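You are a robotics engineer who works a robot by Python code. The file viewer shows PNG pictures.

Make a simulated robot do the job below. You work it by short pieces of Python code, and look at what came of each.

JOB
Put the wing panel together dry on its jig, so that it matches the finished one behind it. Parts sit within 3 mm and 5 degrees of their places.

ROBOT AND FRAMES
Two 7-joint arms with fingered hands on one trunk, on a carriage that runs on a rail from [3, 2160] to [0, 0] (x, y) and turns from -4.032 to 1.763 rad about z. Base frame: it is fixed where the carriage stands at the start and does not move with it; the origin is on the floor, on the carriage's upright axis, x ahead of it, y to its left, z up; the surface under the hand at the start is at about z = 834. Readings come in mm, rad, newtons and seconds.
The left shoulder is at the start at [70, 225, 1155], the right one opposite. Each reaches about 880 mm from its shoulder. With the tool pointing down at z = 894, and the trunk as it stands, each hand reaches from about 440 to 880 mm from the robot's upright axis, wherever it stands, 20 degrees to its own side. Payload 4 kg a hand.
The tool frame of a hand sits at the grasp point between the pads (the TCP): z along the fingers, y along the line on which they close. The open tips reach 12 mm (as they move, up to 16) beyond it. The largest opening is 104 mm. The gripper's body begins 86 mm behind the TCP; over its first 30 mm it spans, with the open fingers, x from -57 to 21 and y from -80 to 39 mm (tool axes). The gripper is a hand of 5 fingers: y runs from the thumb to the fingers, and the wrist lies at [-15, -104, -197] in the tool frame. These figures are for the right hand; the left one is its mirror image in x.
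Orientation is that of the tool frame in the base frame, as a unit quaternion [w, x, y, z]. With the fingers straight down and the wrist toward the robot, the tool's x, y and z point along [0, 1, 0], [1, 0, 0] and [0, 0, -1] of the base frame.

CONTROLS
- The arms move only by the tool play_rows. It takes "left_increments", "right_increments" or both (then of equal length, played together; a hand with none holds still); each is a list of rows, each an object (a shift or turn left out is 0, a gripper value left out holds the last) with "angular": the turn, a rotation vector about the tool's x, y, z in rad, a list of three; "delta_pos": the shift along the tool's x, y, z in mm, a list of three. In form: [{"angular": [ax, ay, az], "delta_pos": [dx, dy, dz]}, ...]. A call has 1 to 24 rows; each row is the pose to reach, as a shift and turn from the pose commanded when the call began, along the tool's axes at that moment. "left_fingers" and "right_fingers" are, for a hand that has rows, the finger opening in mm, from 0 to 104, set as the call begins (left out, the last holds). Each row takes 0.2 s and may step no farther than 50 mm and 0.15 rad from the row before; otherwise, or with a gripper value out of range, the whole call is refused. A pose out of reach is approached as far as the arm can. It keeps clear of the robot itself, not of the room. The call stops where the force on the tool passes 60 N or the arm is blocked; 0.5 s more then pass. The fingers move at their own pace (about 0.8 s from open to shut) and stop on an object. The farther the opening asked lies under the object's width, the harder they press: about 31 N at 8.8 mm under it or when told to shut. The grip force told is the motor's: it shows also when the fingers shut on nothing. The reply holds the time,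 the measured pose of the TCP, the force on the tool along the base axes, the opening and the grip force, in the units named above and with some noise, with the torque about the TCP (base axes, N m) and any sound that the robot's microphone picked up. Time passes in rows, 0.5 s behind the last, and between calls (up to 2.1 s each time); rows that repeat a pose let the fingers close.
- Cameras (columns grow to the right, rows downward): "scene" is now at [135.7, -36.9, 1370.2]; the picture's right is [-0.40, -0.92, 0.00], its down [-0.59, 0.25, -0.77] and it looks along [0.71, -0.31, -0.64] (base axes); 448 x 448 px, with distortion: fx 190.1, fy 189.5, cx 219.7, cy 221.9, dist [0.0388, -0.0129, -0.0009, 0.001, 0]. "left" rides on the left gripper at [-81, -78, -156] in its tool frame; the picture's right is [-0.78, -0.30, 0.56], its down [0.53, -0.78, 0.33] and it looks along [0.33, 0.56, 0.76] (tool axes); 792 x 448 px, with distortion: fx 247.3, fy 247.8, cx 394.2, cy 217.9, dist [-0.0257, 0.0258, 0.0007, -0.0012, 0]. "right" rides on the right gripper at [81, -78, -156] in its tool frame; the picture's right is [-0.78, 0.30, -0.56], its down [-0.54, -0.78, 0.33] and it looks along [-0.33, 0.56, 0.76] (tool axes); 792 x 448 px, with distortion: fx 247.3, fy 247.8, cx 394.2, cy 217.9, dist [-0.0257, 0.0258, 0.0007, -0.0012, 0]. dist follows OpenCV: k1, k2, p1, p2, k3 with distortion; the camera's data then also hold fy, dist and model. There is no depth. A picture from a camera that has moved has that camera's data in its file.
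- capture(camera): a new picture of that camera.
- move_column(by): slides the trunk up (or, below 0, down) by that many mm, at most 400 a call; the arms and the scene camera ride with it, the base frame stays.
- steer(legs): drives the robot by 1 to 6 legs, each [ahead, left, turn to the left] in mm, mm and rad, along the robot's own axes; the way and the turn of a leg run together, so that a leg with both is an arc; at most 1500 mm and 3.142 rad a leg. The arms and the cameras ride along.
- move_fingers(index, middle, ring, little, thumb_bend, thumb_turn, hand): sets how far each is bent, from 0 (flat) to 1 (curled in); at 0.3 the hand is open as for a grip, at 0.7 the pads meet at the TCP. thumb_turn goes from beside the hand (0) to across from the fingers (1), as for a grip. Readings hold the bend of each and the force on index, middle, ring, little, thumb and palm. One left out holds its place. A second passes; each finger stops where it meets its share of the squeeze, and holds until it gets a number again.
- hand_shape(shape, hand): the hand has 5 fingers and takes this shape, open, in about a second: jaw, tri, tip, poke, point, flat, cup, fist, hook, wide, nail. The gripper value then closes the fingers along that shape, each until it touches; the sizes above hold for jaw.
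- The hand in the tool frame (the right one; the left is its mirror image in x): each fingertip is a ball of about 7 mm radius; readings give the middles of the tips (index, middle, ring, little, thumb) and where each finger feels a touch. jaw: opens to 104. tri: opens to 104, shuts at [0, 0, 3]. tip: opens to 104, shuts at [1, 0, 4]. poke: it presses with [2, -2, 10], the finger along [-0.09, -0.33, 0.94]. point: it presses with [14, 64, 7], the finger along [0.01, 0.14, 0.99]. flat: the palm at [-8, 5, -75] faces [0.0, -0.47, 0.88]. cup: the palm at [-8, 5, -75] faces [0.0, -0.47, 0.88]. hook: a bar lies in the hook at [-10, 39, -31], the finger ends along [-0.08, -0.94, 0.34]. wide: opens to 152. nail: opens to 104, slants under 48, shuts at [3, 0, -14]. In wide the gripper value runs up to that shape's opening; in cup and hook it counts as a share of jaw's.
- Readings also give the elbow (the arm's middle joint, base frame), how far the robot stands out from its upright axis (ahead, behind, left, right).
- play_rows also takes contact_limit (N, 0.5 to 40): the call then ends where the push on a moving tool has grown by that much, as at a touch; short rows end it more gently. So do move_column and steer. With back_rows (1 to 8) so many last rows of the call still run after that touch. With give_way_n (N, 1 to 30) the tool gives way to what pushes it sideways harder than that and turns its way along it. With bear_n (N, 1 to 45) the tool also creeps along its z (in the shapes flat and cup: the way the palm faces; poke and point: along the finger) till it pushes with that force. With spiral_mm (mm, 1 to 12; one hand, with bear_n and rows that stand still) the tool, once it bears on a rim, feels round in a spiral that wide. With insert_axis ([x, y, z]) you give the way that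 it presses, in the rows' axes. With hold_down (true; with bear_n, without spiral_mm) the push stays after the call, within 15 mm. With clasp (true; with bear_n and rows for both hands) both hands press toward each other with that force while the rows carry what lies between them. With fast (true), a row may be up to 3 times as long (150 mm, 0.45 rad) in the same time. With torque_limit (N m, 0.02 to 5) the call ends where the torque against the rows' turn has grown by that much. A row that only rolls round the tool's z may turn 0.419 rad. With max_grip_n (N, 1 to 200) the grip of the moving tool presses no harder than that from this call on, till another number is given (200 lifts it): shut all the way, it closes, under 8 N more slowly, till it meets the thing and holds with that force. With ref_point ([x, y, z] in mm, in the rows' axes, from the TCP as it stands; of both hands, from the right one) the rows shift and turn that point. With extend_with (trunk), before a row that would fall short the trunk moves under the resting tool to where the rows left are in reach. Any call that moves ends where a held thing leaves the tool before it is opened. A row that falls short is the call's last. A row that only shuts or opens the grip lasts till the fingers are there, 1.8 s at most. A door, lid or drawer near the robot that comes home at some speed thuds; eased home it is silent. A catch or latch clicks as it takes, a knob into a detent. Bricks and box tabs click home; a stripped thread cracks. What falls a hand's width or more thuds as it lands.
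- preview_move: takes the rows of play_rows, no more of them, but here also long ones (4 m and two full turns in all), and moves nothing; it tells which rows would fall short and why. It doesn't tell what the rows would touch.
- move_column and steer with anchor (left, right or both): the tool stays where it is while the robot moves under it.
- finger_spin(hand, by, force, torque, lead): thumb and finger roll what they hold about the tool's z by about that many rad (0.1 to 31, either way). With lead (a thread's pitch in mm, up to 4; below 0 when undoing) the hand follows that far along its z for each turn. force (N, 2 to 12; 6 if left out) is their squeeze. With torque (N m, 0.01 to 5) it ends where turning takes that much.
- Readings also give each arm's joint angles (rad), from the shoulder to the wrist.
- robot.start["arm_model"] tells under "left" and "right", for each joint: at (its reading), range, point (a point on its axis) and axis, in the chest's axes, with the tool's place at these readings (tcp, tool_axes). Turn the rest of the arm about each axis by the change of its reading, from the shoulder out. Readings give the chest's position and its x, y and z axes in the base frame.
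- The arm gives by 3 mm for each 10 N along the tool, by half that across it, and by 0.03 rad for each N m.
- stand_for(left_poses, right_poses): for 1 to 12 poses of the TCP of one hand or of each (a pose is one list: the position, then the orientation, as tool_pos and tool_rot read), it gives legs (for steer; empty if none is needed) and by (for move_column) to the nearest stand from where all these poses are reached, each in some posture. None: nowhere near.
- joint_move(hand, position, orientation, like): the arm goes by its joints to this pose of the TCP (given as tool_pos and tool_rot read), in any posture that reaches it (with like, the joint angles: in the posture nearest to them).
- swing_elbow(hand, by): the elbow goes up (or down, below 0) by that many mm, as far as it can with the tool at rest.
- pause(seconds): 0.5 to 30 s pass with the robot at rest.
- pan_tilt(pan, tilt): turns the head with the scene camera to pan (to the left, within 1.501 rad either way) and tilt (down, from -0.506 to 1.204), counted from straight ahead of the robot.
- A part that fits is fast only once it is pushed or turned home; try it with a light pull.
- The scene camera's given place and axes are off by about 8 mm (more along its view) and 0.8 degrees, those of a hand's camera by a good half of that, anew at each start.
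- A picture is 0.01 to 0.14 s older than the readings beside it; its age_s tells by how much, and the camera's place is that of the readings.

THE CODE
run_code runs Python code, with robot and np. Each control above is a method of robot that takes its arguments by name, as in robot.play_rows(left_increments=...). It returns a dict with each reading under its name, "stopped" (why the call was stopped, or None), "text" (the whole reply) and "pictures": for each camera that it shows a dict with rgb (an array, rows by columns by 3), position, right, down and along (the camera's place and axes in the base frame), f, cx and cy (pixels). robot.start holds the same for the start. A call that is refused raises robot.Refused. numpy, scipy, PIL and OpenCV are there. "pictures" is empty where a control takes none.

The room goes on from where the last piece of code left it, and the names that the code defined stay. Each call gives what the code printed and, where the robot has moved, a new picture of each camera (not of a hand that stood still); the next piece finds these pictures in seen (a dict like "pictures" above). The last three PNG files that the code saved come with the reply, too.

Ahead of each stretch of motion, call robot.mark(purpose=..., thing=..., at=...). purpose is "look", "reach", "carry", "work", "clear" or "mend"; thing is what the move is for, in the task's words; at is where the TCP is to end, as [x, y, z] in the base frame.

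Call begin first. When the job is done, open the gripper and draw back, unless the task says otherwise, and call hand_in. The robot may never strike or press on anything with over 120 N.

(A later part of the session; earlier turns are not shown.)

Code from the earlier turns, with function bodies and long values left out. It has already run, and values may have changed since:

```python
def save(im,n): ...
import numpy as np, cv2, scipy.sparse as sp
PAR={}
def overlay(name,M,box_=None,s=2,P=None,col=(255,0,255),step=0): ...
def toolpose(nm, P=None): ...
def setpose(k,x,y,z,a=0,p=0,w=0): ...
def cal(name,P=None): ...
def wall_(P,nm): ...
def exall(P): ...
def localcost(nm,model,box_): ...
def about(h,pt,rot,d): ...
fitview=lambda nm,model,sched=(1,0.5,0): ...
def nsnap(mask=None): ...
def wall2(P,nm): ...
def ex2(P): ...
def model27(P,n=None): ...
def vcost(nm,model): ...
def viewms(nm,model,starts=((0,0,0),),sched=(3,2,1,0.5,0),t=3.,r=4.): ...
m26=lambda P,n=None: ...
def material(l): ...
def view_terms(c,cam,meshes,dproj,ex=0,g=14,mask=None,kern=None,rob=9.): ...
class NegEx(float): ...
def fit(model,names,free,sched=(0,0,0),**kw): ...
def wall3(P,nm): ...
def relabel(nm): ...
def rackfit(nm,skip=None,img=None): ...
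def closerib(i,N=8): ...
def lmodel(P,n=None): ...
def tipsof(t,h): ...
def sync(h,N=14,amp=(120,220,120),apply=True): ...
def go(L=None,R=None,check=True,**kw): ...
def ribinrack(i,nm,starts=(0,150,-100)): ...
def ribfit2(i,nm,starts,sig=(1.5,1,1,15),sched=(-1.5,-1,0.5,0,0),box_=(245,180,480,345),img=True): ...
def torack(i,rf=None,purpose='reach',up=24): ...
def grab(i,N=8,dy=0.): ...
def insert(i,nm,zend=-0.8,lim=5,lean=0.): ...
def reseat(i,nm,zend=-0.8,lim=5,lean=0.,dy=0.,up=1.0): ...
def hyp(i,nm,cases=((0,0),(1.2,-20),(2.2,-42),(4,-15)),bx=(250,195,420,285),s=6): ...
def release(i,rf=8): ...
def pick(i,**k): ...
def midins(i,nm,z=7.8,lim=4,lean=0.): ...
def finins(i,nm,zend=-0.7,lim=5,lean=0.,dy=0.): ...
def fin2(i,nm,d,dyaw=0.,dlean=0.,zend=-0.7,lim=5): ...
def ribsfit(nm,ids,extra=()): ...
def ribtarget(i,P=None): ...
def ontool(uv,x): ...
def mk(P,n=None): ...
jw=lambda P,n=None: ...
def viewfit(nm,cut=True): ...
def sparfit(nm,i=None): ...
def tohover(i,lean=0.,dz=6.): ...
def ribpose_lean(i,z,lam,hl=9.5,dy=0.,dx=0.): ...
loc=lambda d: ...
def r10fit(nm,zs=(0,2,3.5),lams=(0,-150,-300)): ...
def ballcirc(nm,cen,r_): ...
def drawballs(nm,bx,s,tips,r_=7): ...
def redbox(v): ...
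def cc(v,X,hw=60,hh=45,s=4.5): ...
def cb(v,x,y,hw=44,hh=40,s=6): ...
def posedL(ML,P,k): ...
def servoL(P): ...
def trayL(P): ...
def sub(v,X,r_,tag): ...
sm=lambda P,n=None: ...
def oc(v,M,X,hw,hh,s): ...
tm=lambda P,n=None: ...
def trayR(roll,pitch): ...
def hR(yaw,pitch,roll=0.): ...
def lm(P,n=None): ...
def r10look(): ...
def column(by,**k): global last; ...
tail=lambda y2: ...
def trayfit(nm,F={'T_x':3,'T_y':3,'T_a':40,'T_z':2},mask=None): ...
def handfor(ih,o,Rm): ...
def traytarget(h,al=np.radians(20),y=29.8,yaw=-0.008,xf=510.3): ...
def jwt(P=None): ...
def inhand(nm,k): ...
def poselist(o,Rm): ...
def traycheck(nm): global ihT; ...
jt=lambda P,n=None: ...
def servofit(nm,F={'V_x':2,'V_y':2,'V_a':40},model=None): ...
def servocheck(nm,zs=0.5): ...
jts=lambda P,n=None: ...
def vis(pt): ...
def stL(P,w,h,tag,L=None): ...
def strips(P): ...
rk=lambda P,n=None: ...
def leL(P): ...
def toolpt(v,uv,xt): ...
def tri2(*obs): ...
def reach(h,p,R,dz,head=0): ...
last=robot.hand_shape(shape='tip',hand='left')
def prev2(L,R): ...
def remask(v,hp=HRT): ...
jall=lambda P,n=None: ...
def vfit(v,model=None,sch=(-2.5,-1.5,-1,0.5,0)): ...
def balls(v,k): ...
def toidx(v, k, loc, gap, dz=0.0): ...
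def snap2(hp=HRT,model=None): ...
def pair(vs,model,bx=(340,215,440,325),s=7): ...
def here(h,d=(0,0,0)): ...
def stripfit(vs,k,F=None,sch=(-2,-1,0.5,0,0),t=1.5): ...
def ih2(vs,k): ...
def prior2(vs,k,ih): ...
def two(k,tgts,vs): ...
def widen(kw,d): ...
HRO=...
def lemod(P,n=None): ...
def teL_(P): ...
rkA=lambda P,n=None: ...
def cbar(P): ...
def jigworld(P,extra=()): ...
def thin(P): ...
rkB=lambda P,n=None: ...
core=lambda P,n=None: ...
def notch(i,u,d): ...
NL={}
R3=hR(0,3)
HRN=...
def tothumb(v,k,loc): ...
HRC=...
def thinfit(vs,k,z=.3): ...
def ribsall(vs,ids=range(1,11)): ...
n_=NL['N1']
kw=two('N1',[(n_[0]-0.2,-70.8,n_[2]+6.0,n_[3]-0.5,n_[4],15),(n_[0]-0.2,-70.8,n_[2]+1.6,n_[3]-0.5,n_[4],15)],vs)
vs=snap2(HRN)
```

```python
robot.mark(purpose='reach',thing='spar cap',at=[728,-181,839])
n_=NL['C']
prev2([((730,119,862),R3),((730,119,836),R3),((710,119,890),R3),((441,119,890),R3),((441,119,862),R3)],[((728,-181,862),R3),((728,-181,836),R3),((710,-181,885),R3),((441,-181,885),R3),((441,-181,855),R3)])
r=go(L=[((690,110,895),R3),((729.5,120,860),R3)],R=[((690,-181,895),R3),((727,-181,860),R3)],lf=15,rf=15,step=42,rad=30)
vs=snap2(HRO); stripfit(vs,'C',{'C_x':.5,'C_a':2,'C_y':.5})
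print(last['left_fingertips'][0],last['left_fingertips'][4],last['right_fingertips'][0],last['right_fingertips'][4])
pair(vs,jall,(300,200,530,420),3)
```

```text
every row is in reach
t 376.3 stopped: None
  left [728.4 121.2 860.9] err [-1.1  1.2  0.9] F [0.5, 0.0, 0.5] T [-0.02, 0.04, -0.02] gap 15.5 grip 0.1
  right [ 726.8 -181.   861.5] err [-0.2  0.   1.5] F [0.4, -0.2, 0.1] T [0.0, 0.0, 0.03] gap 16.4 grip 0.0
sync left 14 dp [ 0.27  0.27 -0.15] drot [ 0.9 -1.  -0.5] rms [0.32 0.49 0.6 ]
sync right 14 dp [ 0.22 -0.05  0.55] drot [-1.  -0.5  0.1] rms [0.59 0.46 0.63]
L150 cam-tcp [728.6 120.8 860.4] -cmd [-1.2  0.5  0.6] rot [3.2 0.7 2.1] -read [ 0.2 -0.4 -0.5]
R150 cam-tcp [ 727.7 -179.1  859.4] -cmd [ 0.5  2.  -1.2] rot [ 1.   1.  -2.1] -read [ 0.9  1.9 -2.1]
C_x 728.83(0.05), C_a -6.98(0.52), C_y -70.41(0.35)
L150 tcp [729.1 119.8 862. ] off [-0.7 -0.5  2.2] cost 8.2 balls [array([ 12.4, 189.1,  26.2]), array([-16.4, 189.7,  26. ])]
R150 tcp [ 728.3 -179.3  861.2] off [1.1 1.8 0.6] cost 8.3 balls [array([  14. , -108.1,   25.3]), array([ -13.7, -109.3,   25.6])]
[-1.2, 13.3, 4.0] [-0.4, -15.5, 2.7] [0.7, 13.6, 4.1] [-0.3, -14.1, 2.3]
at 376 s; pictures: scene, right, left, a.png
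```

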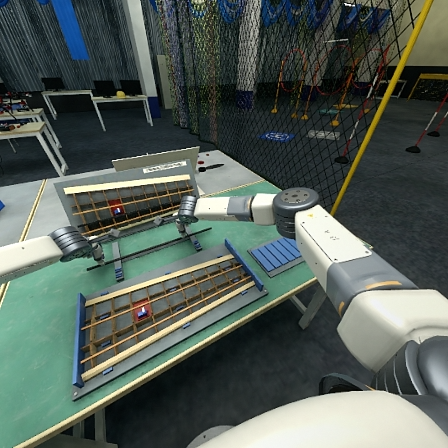

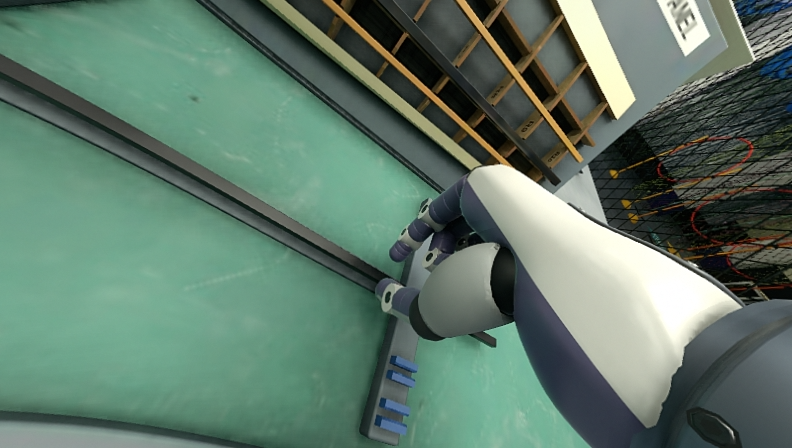

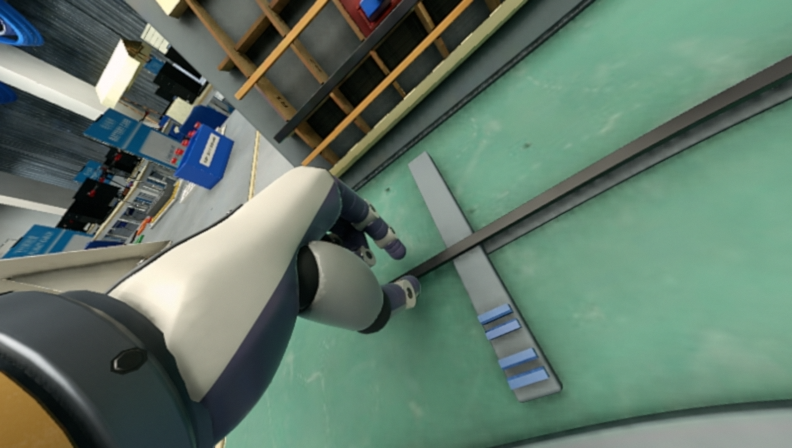

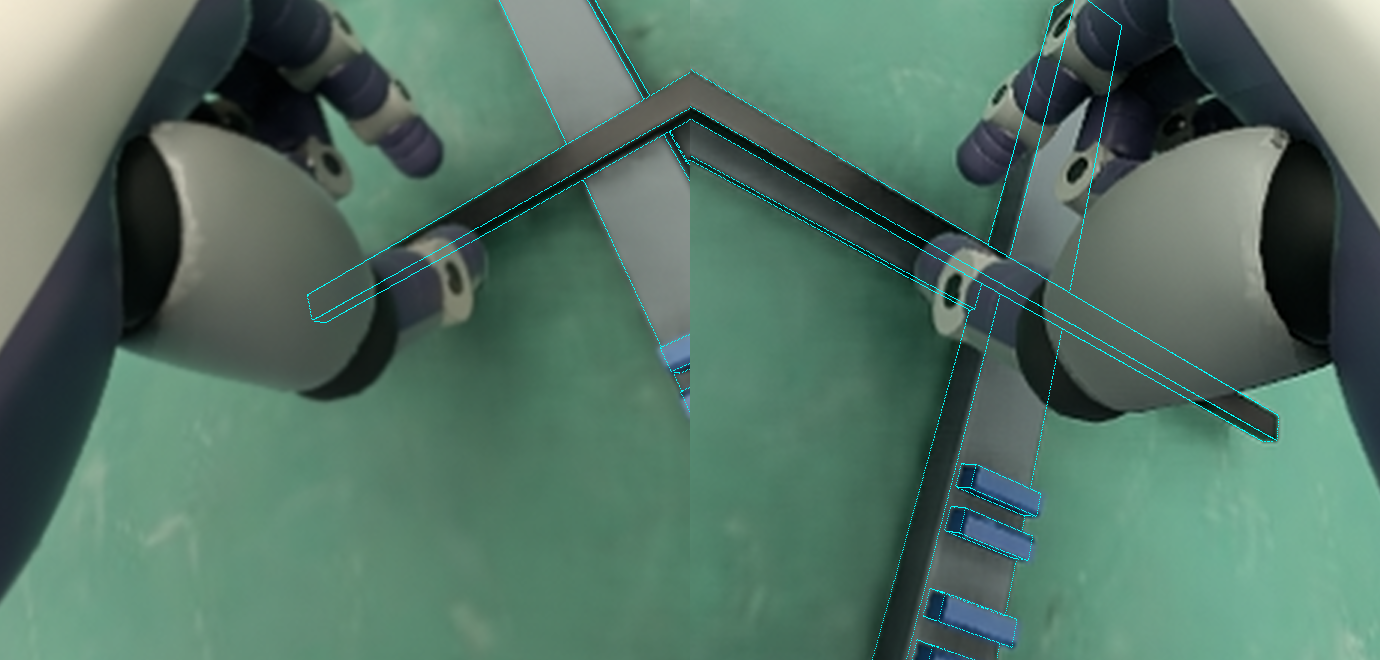

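```python
tL=tothumb(vs[0],'C',(-14.6,190,3.9)); tR_=tothumb(vs[1],'C',(-14.3,-110,3.6)); print(tL[0].round(1),tR_[0].round(1))
r=go(L=[tL],R=[tR_],step=7,contact_limit=2.5)
vs=snap2(HRO); stripfit(vs,'C',{'C_x':.3,'C_y':.3,'C_a':1})
pair(vs,jall,(330,220,530,400),3.5)
```

```text
[731.6 120.6 837.7] [ 726.7 -181.8  838.5]
t 378.0 stopped: None
  left [730.6 120.2 838.1] err [-1.  -0.4  0.4] F [-0.2, -0.6, 0.0] T [-0.01, -0.01, 0.02] gap 15.5 grip 0.1
  right [ 726.5 -181.4  838. ] err [-0.2  0.4 -0.5] F [-0.1, 0.6, 0.4] T [-0.01, -0.04, 0.02] gap 16.4 grip 0.0
sync left 14 dp [ 0.    0.14 -0.09] drot [0.6 0.4 0.7] rms [0.32 0.42 0.6 ]
sync right 14 dp [0.16 0.02 0.04] drot [ 0.1 -1.  -0.2] rms [0.58 0.44 0.61]
L151 cam-tcp [731.7 119.  838.1] -cmd [ 0.1 -1.8  0.4] rot [1.  1.8 2.2] -read [ 1.1 -1.2 -0. ]
R151 cam-tcp [ 727.5 -180.7  838.2] -cmd [ 0.6  1.  -0.4] rot [-0.3  0.6 -1.5] -read [1.  0.7 0.2]
C_x 728.77(0.05), C_y -70.41(0.29), C_a -6.59(0.49)
L151 tcp [731.6 119.3 838.7] off [ 0.  -1.4  1.1] cost 6.7 balls [array([ 15.1, 188.7,   2.9]), array([-13.7, 189.2,   2.7])]
R151 tcp [ 728.6 -180.4  838.2] off [ 1.8  1.4 -0.4] cost 6.7 balls [array([  14.3, -109.2,    2.3]), array([ -13.4, -110.3,    2.6])]
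at 378 s; pictures: scene, right, left, a.png
```

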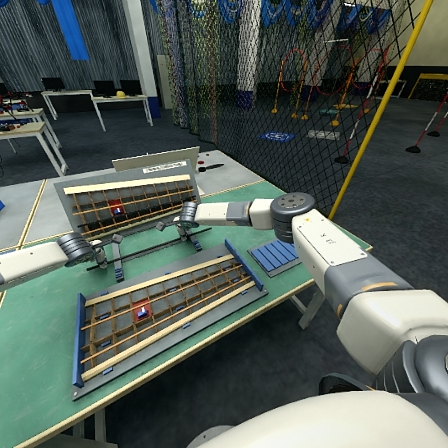

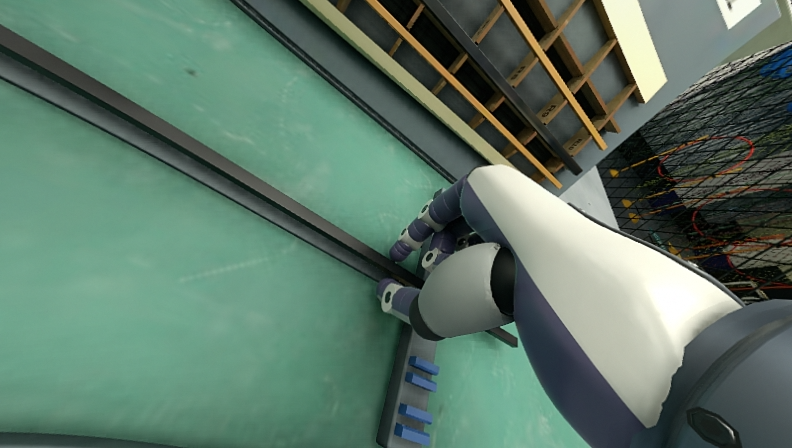

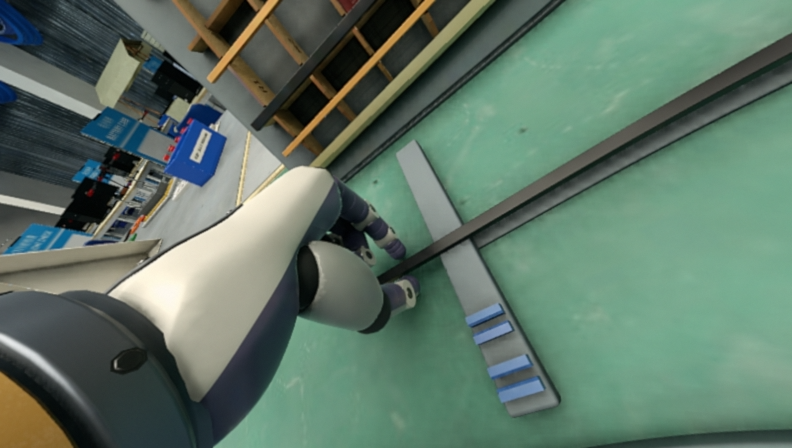

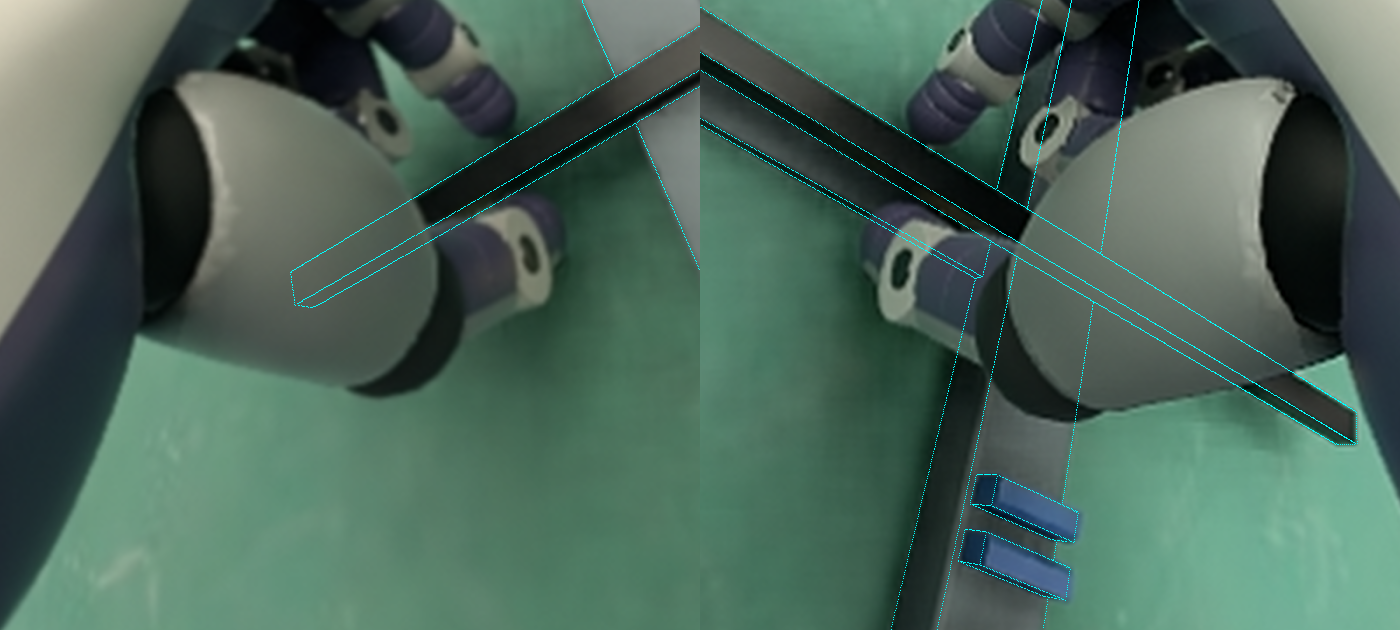

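```python
gripY=[toolpose(v)[0][1]-PAR['C_y'] for v in vs]; print(gripY)
r=go(L=[here('left')],R=[here('right')],lf=0,rf=0,n=1,max_grip_n=5)
assert last['left_grip_force']>3 and last['right_grip_force']>3 and last.get('left_touch') and last.get('right_touch')
# the cap centres between the pads
dxs=[(last[h+'_touch'][0][1]+last[h+'_touch'][4][1])/2+toolpose(v)[0][0]+0.15-(PAR['C_x']-PAR['C_a']*1e-3*g_) for h,v,g_ in zip(('left','right'),vs,gripY)]; print(dxs)
sl=(dxs[0]-dxs[1])/(gripY[0]-gripY[1]); PAR['C_x']+=dxs[1]-sl*gripY[1]; PAR['C_a']-=sl*1e3
ihS=ih2(vs,'C')
robot.mark(purpose='carry',thing='spar cap',at=[441,-181,858])
r=go(**two('C',[(PAR['C_x'],-70.4,852,PAR['C_a'],0,0),(700,-70.5,886,-6,5,0),(465,-70.7,888,-1.5,21,0),(n_[0]-0.3,-70.7,878.5,n_[3],n_[4],0)],vs),step=32,rad=16)
vs=snap2(HRC); thinfit(vs,'C')
bx=(465,305,535,395)
save(np.hstack([overlay(vs[1],jall(PAR),bx,10,col=(255,0,255)),overlay(vs[0],jall(PAR),(380,150,555,375),4,col=(255,0,255))]),'a.png')
```

```text
[np.float64(189.72021434983492), np.float64(-109.94143729450255)]
t 379.3 stopped: None
  left [730.5 120.  838.2] err [-1.1 -0.7  0.5] F [-0.26, 0.01, 0.0] T [0.0, 0.01, 0.03] gap 3.2 grip 4.9
  right [ 726.4 -181.7  838.4] err [-0.4  0.1 -0.2] F [0.06, -0.17, 0.04] T [0.04, 0.02, -0.02] gap 6.4 grip 4.8
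   left_touch : [[-1.3, 4.8, 4.4], None, None, None, [0.2, -3.5, 3.4]]
   right_touch : [[1.2, 3.0, 2.7], None, None, None, [0.2, -5.7, 2.9]]
sync left 14 dp [-0.55  0.02  0.39] drot [0.2 1.3 0.2] rms [0.4  0.34 0.46]
sync right 14 dp [ 0.22 -0.42 -0.14] drot [-0.4 -1.5 -0.7] rms [0.52 0.34 0.5 ]
[np.float64(2.4227606790128675), np.float64(-0.6521258658027591)]
t 382.5 stopped: None
  left [439.3 119.4 887.4] err [-1.2 -0.9 -0.6] F [1.5, -0.9, 0.7] T [-0.04, 0.02, 0.0] gap 3.2 grip 5.2
  right [ 441.4 -184.2  881.7] err [ 1.  -2.1 -0.3] F [0.6, 0.2, -0.6] T [0.0, 0.0, -0.01] gap 6.3 grip 4.7
   left_touch : [[-1.3, 5.2, 3.7], None, None, None, [-0.4, -2.8, 2.5]]
   right_touch : [[1.4, 3.1, 3.2], None, None, None, [0.0, -4.8, 3.6]]
sync left 14 dp [ 0.4   0.14 -0.1 ] drot [-1.  -1.4 -0.1] rms [0.35 0.4  0.34]
sync right 14 dp [-0.44  0.08  0.49] drot [1.3 0.6 0. ] rms [0.43 0.47 0.36]
L152 cam-tcp [440.6 120.  888.2] -cmd [-0.3 -0.4  0.2] rot [-4.3  1.1 -3.7] -read [1.3 0.6 0.8]
R152 cam-tcp [ 441.  -181.8  880.8] -cmd [ 1.   0.3 -1.7] rot [-2.  -0.3 -1.6] -read [-0.4  2.4 -0.9]
prior [440.4 -70.6 877.7  -5.6  22.4  -1.1]
C_x 441.39(0.16), C_z 877.59(0.28), C_a -0.77(0.84), C_p 21.86(1.40), C_w 3.25(9.51)
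L152 tcp [440.8 118.6 887.4] off [-0.1 -1.8 -0.5] cost 7.2 balls [array([  8.1, 188.7,   1.9]), array([ -9.2, 189.1,   2.3])]
R152 tcp [ 441.5 -182.5  881.6] off [ 1.6 -0.4 -0.9] cost 9.7 balls [array([   8.3, -110.6,    2.9]), array([ -10.1, -111.2,    2.5])]
prior [440.8 -71.7 877.9  -4.4  17.5  -1.3]
C_x 441.31(0.15), C_z 877.74(0.27), C_a -3.10(0.79), C_p 17.59(1.35), C_w 1.36(9.52)
L152 tcp [440.8 118.6 887.4] off [-0.1 -1.8 -0.5] cost 7.2 balls [array([  7.8, 189.8,   2.5]), array([ -9.6, 190.1,   3. ])]
R152 tcp [ 441.5 -182.5  881.6] off [ 1.6 -0.5 -0.9] cost 9.7 balls [array([   8.7, -109.5,    2.3]), array([  -9.7, -110.2,    1.9])]
y from grips [-71.16 -72.58]
dx,dz to notch line at s=225,0,-225: [array([ 0.3, 21.9]), array([-0.1, 23.2]), array([-0.5, 24.4])]
at 382 s; pictures: scene, right, left, a.png
```

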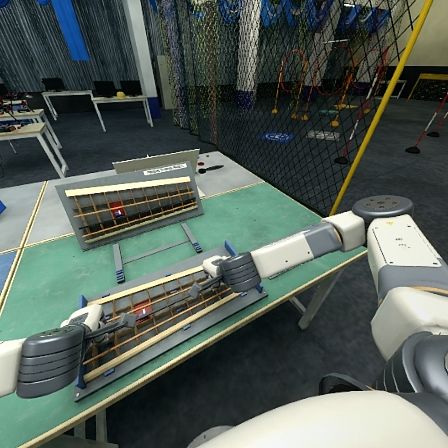

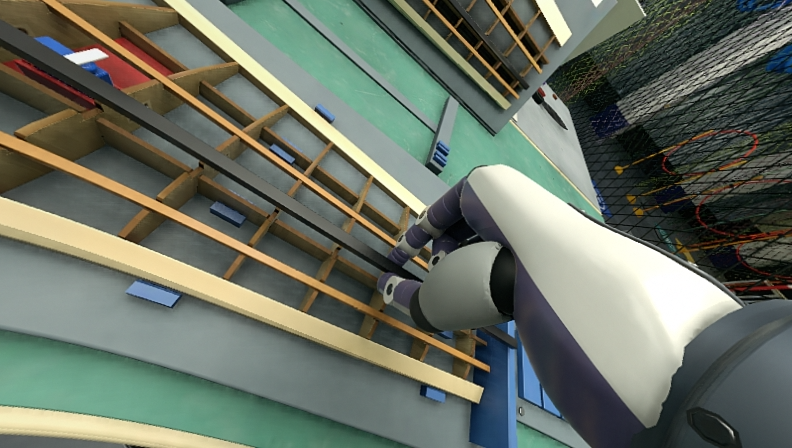

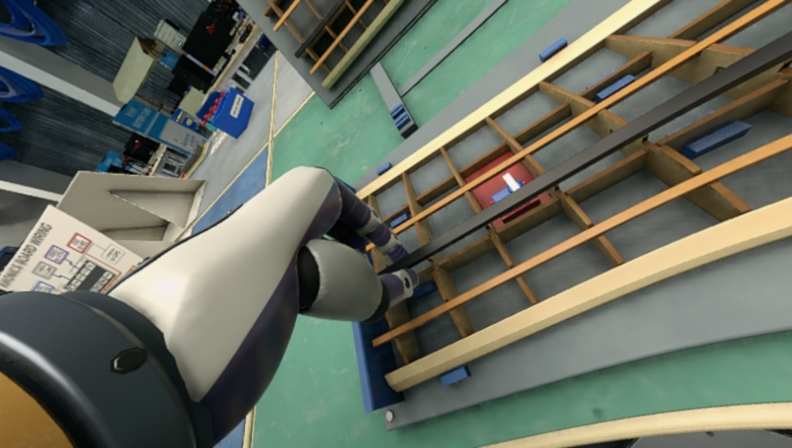

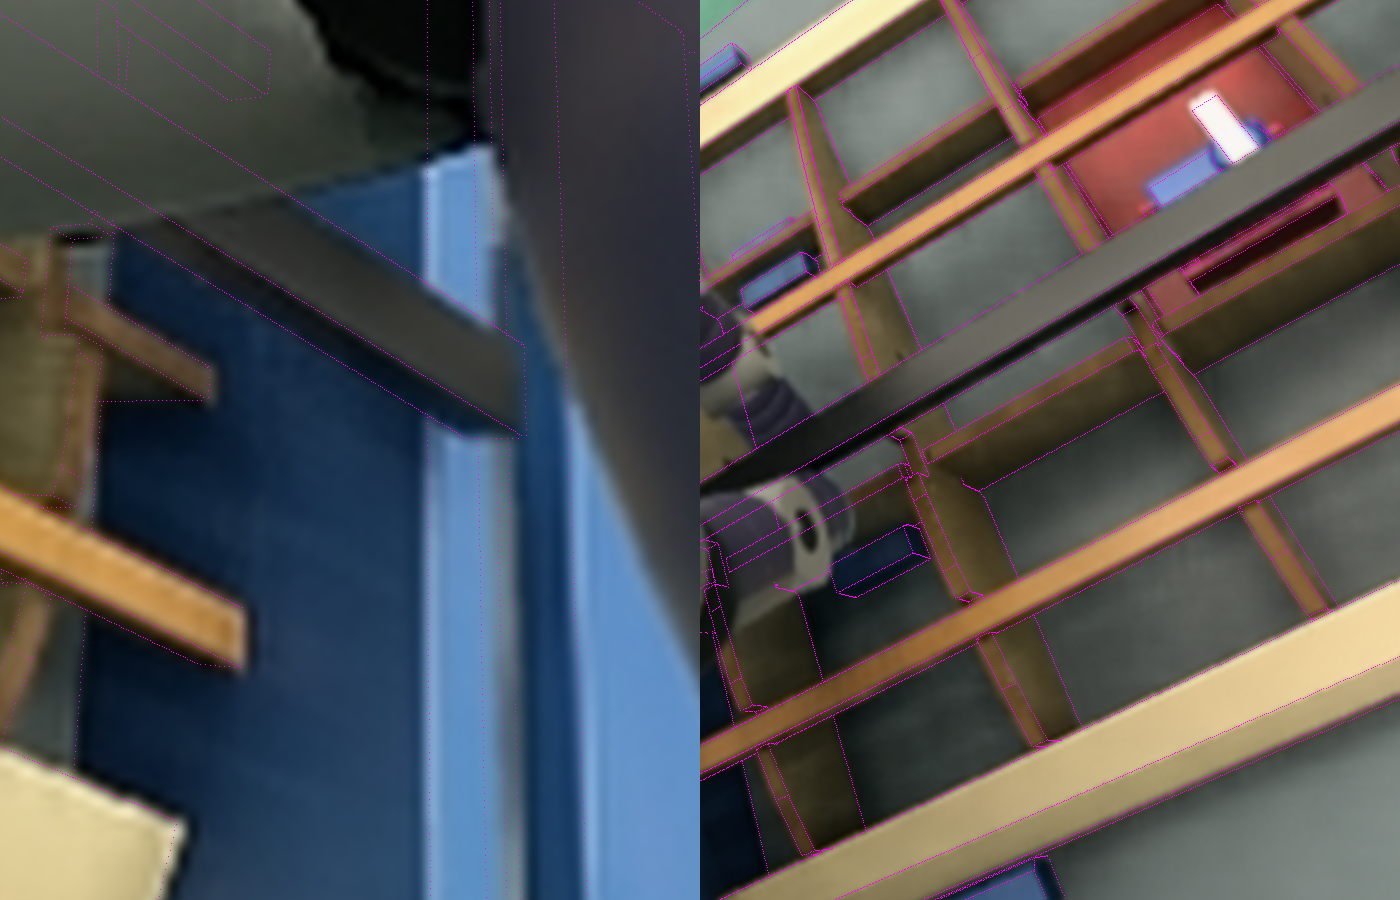

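```python
kw=two('C',[(n_[0],-70.7,877.8,n_[3],n_[4],0),(n_[0],-70.7,n_[2]+7.2,n_[3],n_[4],0)],vs)
r=go(**kw,step=5,rad=1,contact_limit=3)
vs=snap2(HRC); thinfit(vs,'C')
```

```text
t 383.8 stopped: None
  left [440.2 119.8 873.2] err [-0.5 -1.7  0.2] F [0.5, -0.2, -0.2] T [0.02, -0.01, 0.0] gap 3.2 grip 5.3
  right [ 440.6 -180.9  865.5] err [ 0.3  0.  -0.4] F [-1.3, 0.7, -0.7] T [-0.03, -0.03, -0.02] gap 6.3 grip 5.3
   left_touch : [[-0.4, 4.6, 3.9], None, None, None, [0.0, -3.2, 3.4]]
   right_touch : [[1.2, 3.6, 2.6], None, None, None, [0.5, -4.4, 3.3]]
sync left 14 dp [-0.34 -0.02  0.12] drot [0.2 2.  0.1] rms [0.4  0.42 0.31]
sync right 14 dp [ 0.21 -0.11 -0.11] drot [-0.5 -1.5  0.4] rms [0.49 0.41 0.39]
L153 cam-tcp [440.7 119.7 873.4] -cmd [ 0.4 -1.8  0.3] rot [-4.1 -6.6  2.3] -read [ 0.5 -0.1  0.2]
R153 cam-tcp [ 442.1 -180.3  864.3] -cmd [ 1.6  0.8 -1.5] rot [-2.3 -0.6 -2.5] -read [ 1.5  0.6 -1.2]
prior [441.1 -70.  861.7  -2.2  28.6  -6.2]
C_x 441.50(0.21), C_z 861.77(0.29), C_a 0.42(0.92), C_p 28.35(1.44), C_w 29.06(16.36)
L153 tcp [441.  119.7 872.7] off [ 0.7 -1.8 -0.4] cost 7.4 balls [array([  8.4, 189.3,   2. ]), array([ -9. , 189.5,   1.9])]
R153 tcp [ 441.6 -180.8  865.9] off [1.1 0.2 0.1] cost 9.4 balls [array([   8.1, -109.6,    4. ]), array([ -11.4, -110.7,    3.4])]
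prior [440.9 -70.3 862.5  -4.7  20.8  -5.2]
C_x 441.04(0.21), C_z 862.54(0.29), C_a -3.09(0.92), C_p 20.89(1.45), C_w 40.71(15.96)
L153 tcp [441.  119.7 872.7] off [ 0.7 -1.8 -0.4] cost 7.4 balls [array([  8.1, 189.6,   2.7]), array([ -9.3, 189.8,   2.4])]
R153 tcp [ 441.6 -180.8  866. ] off [1.1 0.2 0.2] cost 9.5 balls [array([   8.9, -109.2,    2.5]), array([ -10.5, -110.5,    1.7])]
y from grips [-70.   -70.87]
dx,dz to notch line at s=225,0,-225: [array([0. , 7.5]), array([-0.4,  8. ]), array([-0.8,  8.5])]
at 384 s; pictures: scene, right, left
```

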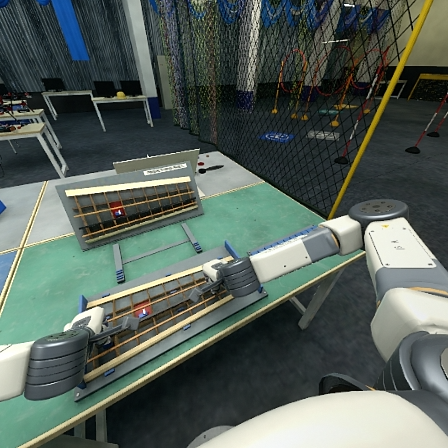

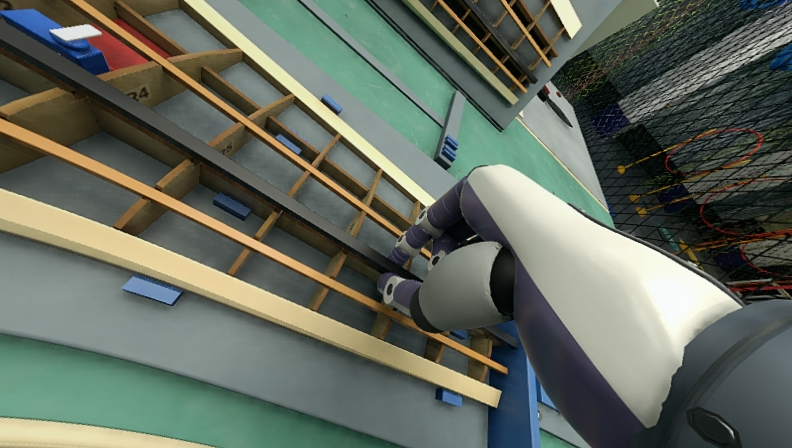

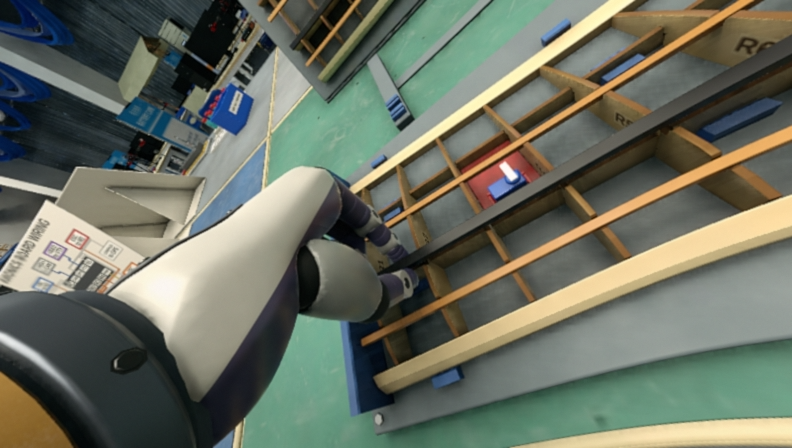

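```python
PAR['C_w']=20
kw=two('C',[(441.2,-70.6,n_[2]+1.0,-2.4,n_[4],0)],vs)
r=go(**kw,n=4,contact_limit=2.5)
vs=snap2(HRC); thinfit(vs,'C')
save(np.vstack([overlay(vs[0],jall(PAR),(350,60,750,340),3,col=(255,0,255)),overlay(vs[1],jall(PAR),(130,100,530,380),3,col=(255,0,255))]),'a.png')
```

```text
t 385.1 stopped: None
  left [440.7 121.3 866. ] err [ 0.5 -0.  -0.5] F [0.1, 0.7, -0.3] T [0.02, 0.0, -0.02] gap 3.2 grip 5.2
  right [ 439.9 -180.8  859. ] err [-0.7  0.4  0.4] F [-0.1, -0.6, -0.8] T [-0.02, -0.03, 0.0] gap 6.3 grip 5.5
   left_touch : [[-0.2, 5.7, 3.9], None, None, None, [-0.4, -2.9, 3.1]]
   right_touch : [[1.3, 2.0, 3.7], None, None, None, [0.1, -4.8, 3.1]]
sync left 14 dp [ 0.03  0.01 -0.1 ] drot [ 0.1 -0.5 -0.3] rms [0.38 0.37 0.35]
sync right 14 dp [0.03 0.1  0.04] drot [ 0.6 -0.   0. ] rms [0.51 0.44 0.4 ]
L154 cam-tcp [441.5 118.9 866.3] -cmd [ 1.3 -2.4 -0.1] rot [-2.5  2.1  2.6] -read [ 0.8 -2.4  0.3]
R154 cam-tcp [ 440.9 -181.5  857.7] -cmd [ 0.2 -0.4 -0.9] rot [ 1.7  9.1 -3.8] -read [ 1.  -0.7 -1.3]
prior [440.7 -71.  855.   -9.   27.1 -17.1]
C_x 441.16(0.20), C_z 854.96(0.29), C_a -3.08(0.92), C_p 26.87(1.46), C_w 12.91(13.56)
L154 tcp [441.3 119.9 865.6] off [ 1.1 -1.5 -0.8] cost 7.4 balls [array([  8.4, 190.5,   2. ]), array([ -8.9, 190.7,   1.9])]
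R154 tcp [ 441.4 -180.6  858.1] off [ 0.8  0.5 -0.5] cost 10.3 balls [array([   8.7, -108.3,    2.7]), array([ -10.7, -109.6,    2.2])]
prior [441.  -70.1 855.   -6.4  23.5 -17.7]
C_x 441.14(0.20), C_z 854.96(0.29), C_a -5.24(0.93), C_p 23.49(1.47), C_w 12.73(13.90)
L154 tcp [441.3 119.9 865.6] off [ 1.1 -1.5 -0.8] cost 7.4 balls [array([  8. , 189.6,   2.6]), array([ -9.3, 189.7,   2.6])]
R154 tcp [ 441.4 -180.6  858.1] off [ 0.8  0.5 -0.5] cost 10.1 balls [array([   9. , -109.2,    2.4]), array([ -10.4, -110.5,    1.9])]
y from grips [-69.85 -70.64]
dx,dz to notch line at s=225,0,-225: [array([0.6, 0.5]), array([-0.3,  0.4]), array([-1.2,  0.3])]
at 385 s; pictures: scene, right, left, a.png
```

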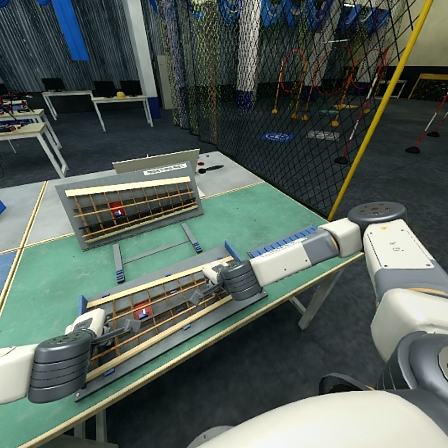

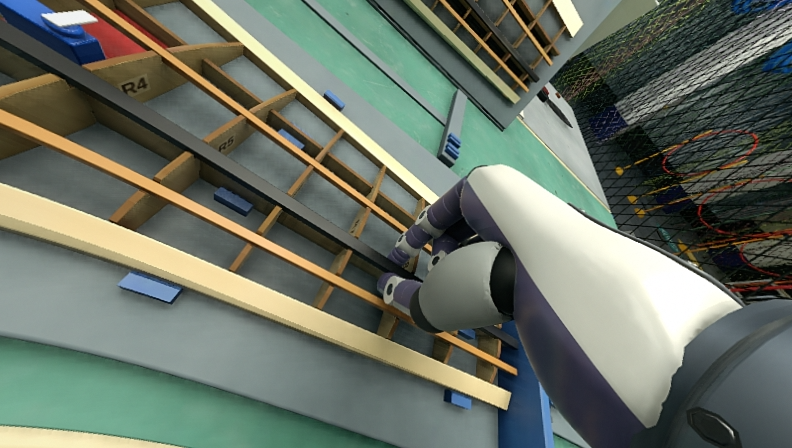

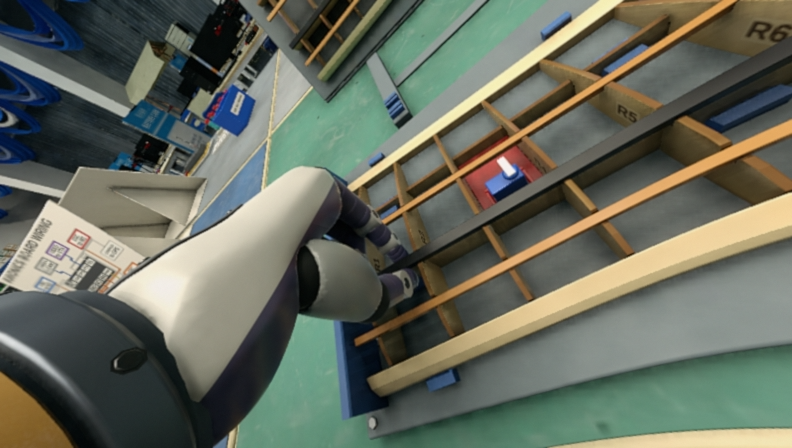

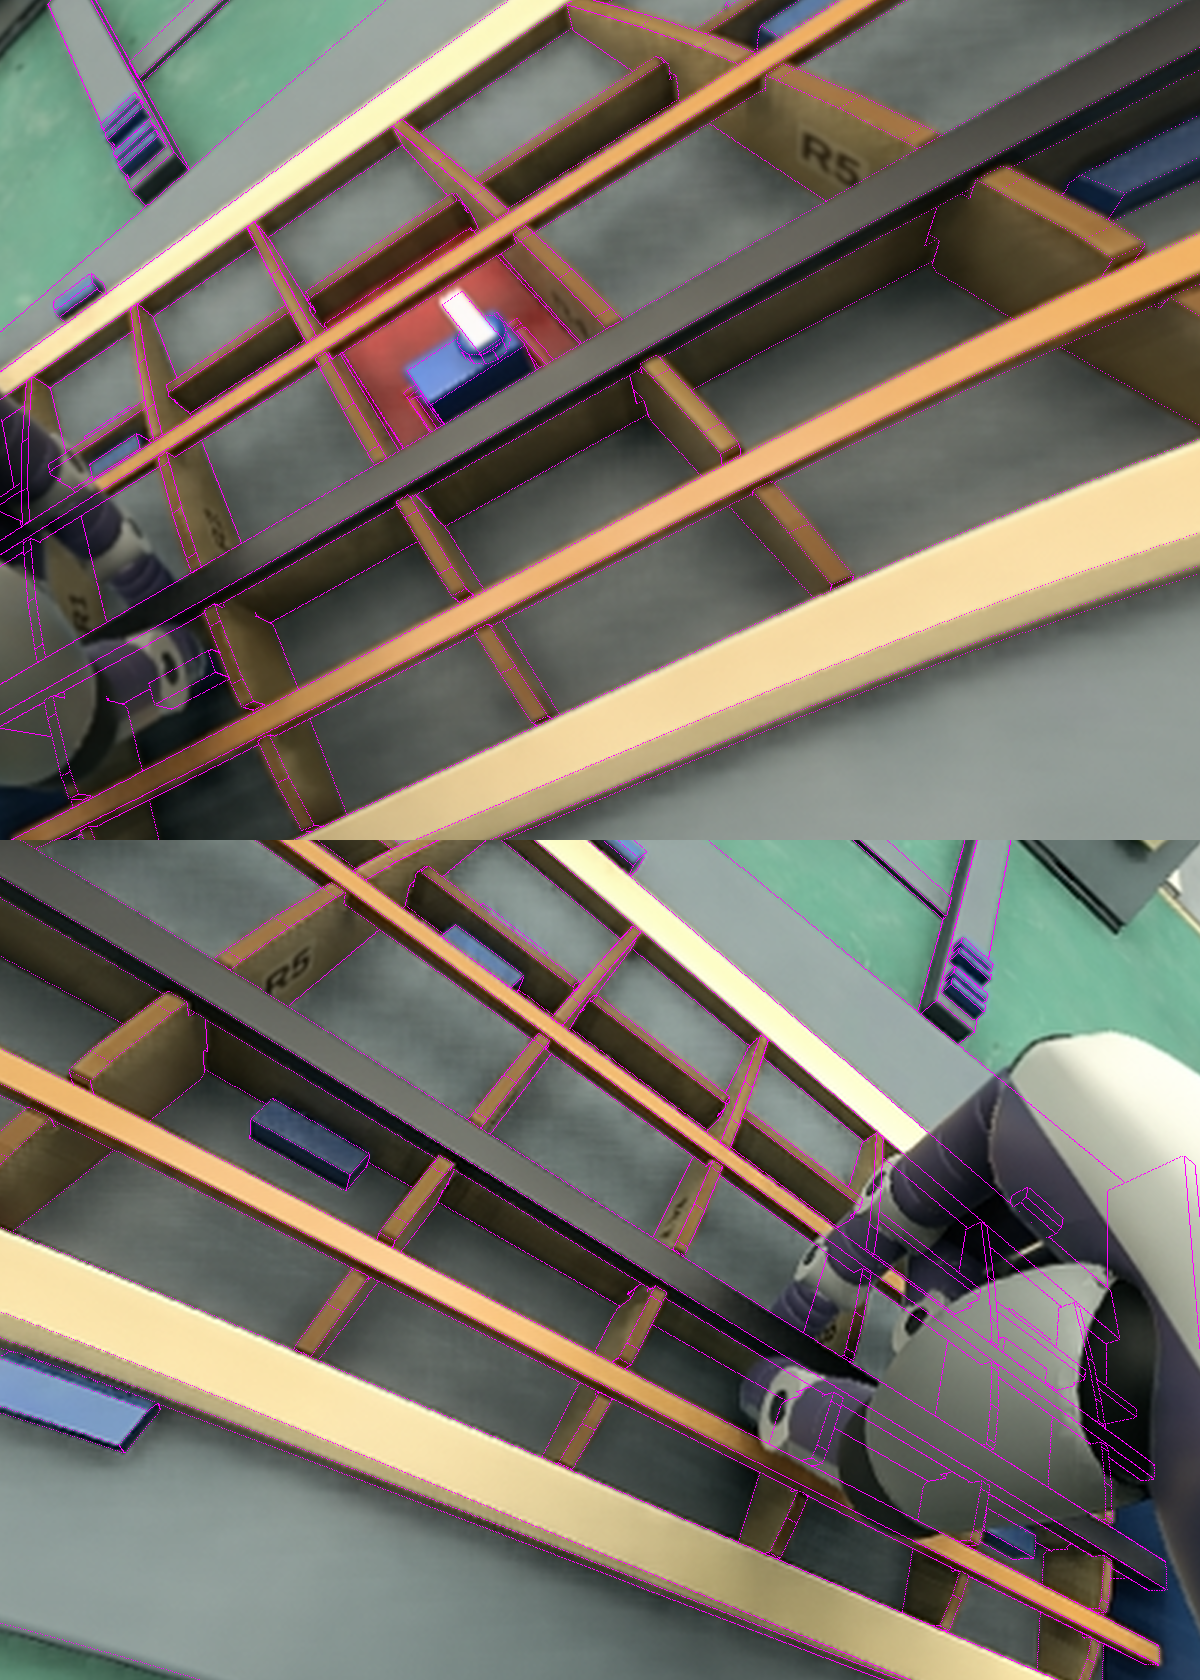

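```python
robot.mark(purpose='clear',thing='spar cap',at=[441,-181,895])
r=go(L=[here('left')],R=[here('right',(0.7,0,0.3))],lf=13,rf=10.5,n=3)
print(last['left_fingertips'][0],last['left_fingertips'][4],last['right_fingertips'][0],last['right_fingertips'][4],last['left_grip_force'],last['right_grip_force'])
assert last['left_grip_force']<1 and last['right_grip_force']<1
r=go(L=[here('left',(0,0,15)),here('left',(0,4,36))],R=[here('right',(0,0,15)),here('right',(0,-4,40))],step=13,rad=8)
vs=snap2(HRN); setpose('C',441.2,-70.4,n_[2],-3,n_[4],0)
stripfit(vs,'C',{'C_x':1,'C_a':3,'C_y':1,'N1_x':1,'N1_a':3,'N2_x':1,'N2_a':3},sch=(1,0.5,0,0,0))
ribsall(vs)
save(np.vstack([overlay(vs[0],jall(PAR),(300,100,700,400),3,col=(255,0,255)),overlay(vs[1],jall(PAR),(110,120,510,420),3,col=(255,0,255))]),'a.png')
```

```text
t 386.9 stopped: None
  left [440.8 121.5 866. ] err [ 0.5  0.2 -0.4] F [-0.3, -1.0, -0.1] T [-0.03, 0.03, 0.02] gap 10.7 grip 0.1
  right [ 440.4 -181.   857.4] err [-1.   0.1 -1.5] F [-0.2, 0.1, -0.3] T [0.0, -0.01, -0.01] gap 12.3 grip 0.1
sync left 14 dp [-0.24 -0.01 -0.15] drot [ 0.1  0.8 -0.2] rms [0.37 0.45 0.38]
sync right 14 dp [-0.25 -0.15 -0.18] drot [-1.1  3.2  0.1] rms [0.57 0.33 0.42]
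[0.2, 14.2, 5.0] [-0.4, -14.0, 3.1] [1.5, 12.6, 4.0] [0.1, -12.9, 2.4] 0.1 0.1
t 388.3 stopped: None
  left [440.  125.2 901.3] err [-0.  -0.1 -1. ] F [0.3, -0.7, 0.0] T [-0.01, 0.01, 0.01] gap 10.7 grip 0.1
  right [ 441.  -185.8  898.5] err [-0.1 -0.6 -0.2] F [0.5, 1.1, -0.6] T [-0.03, -0.02, 0.0] gap 12.4 grip 0.0
sync left 14 dp [ 0.05 -0.    0.02] drot [ 0.1 -0.1 -0.5] rms [0.32 0.44 0.39]
sync right 14 dp [ 0.02  0.05 -0.05] drot [ 0.6  0.5 -0.1] rms [0.43 0.34 0.43]
L155 cam-tcp [440.4 124.6 902.1] -cmd [ 0.4 -0.7 -0.2] rot [-2.1  4.2  5.7] -read [ 0.4 -0.6  0.8]
R155 cam-tcp [ 441.6 -184.9  897.7] -cmd [ 0.5  0.3 -0.9] rot [ 1.   2.6 -4.9] -read [ 0.6  0.9 -0.8]
C_x 441.33(0.04), C_a -3.85(0.50), C_y -70.30(0.94), N1_x 413.41(0.02), N1_a 23.17(0.22), N2_x 481.06(0.03), N2_a -37.57(0.32)
L155 tcp [440.9 123.9 901.3] off [ 0.8 -1.4 -1. ] cost 7.1 balls [array([ 13.3, 195.8,  38.3]), array([-14.9, 194.5,  38.2])]
R155 tcp [ 441.8 -185.1  898.1] off [ 0.7  0.1 -0.5] cost 10.0 balls [array([  13.7, -112. ,   43.1]), array([ -11.8, -113.9,   43. ])]
1 [441.5, 154.4, -7.7, 7.3] sd p 30
2 [441.7, 104.3, -3.5, -8.5] sd p 22
3 [441.6, 54.8, 1.2, -8.6] sd p 15
4 [441.2, 4.5, -4.9, -13.0] sd p 8
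5 [441.1, -45.1, -6.6, -4.7] sd p 10
6 [440.7, -95.0, -6.4, -0.1] sd p 14
7 [440.7, -144.9, -8.7, -3.1] sd p 20
8 [440.9, -194.9, -7.5, 0.7] sd p 34
9 [440.9, -245.1, -3.8, 11.6] sd p 43
10 [440.5, -294.4, -3.3, 10.9] sd p 37
at 388 s; pictures: scene, right, left, a.png
```

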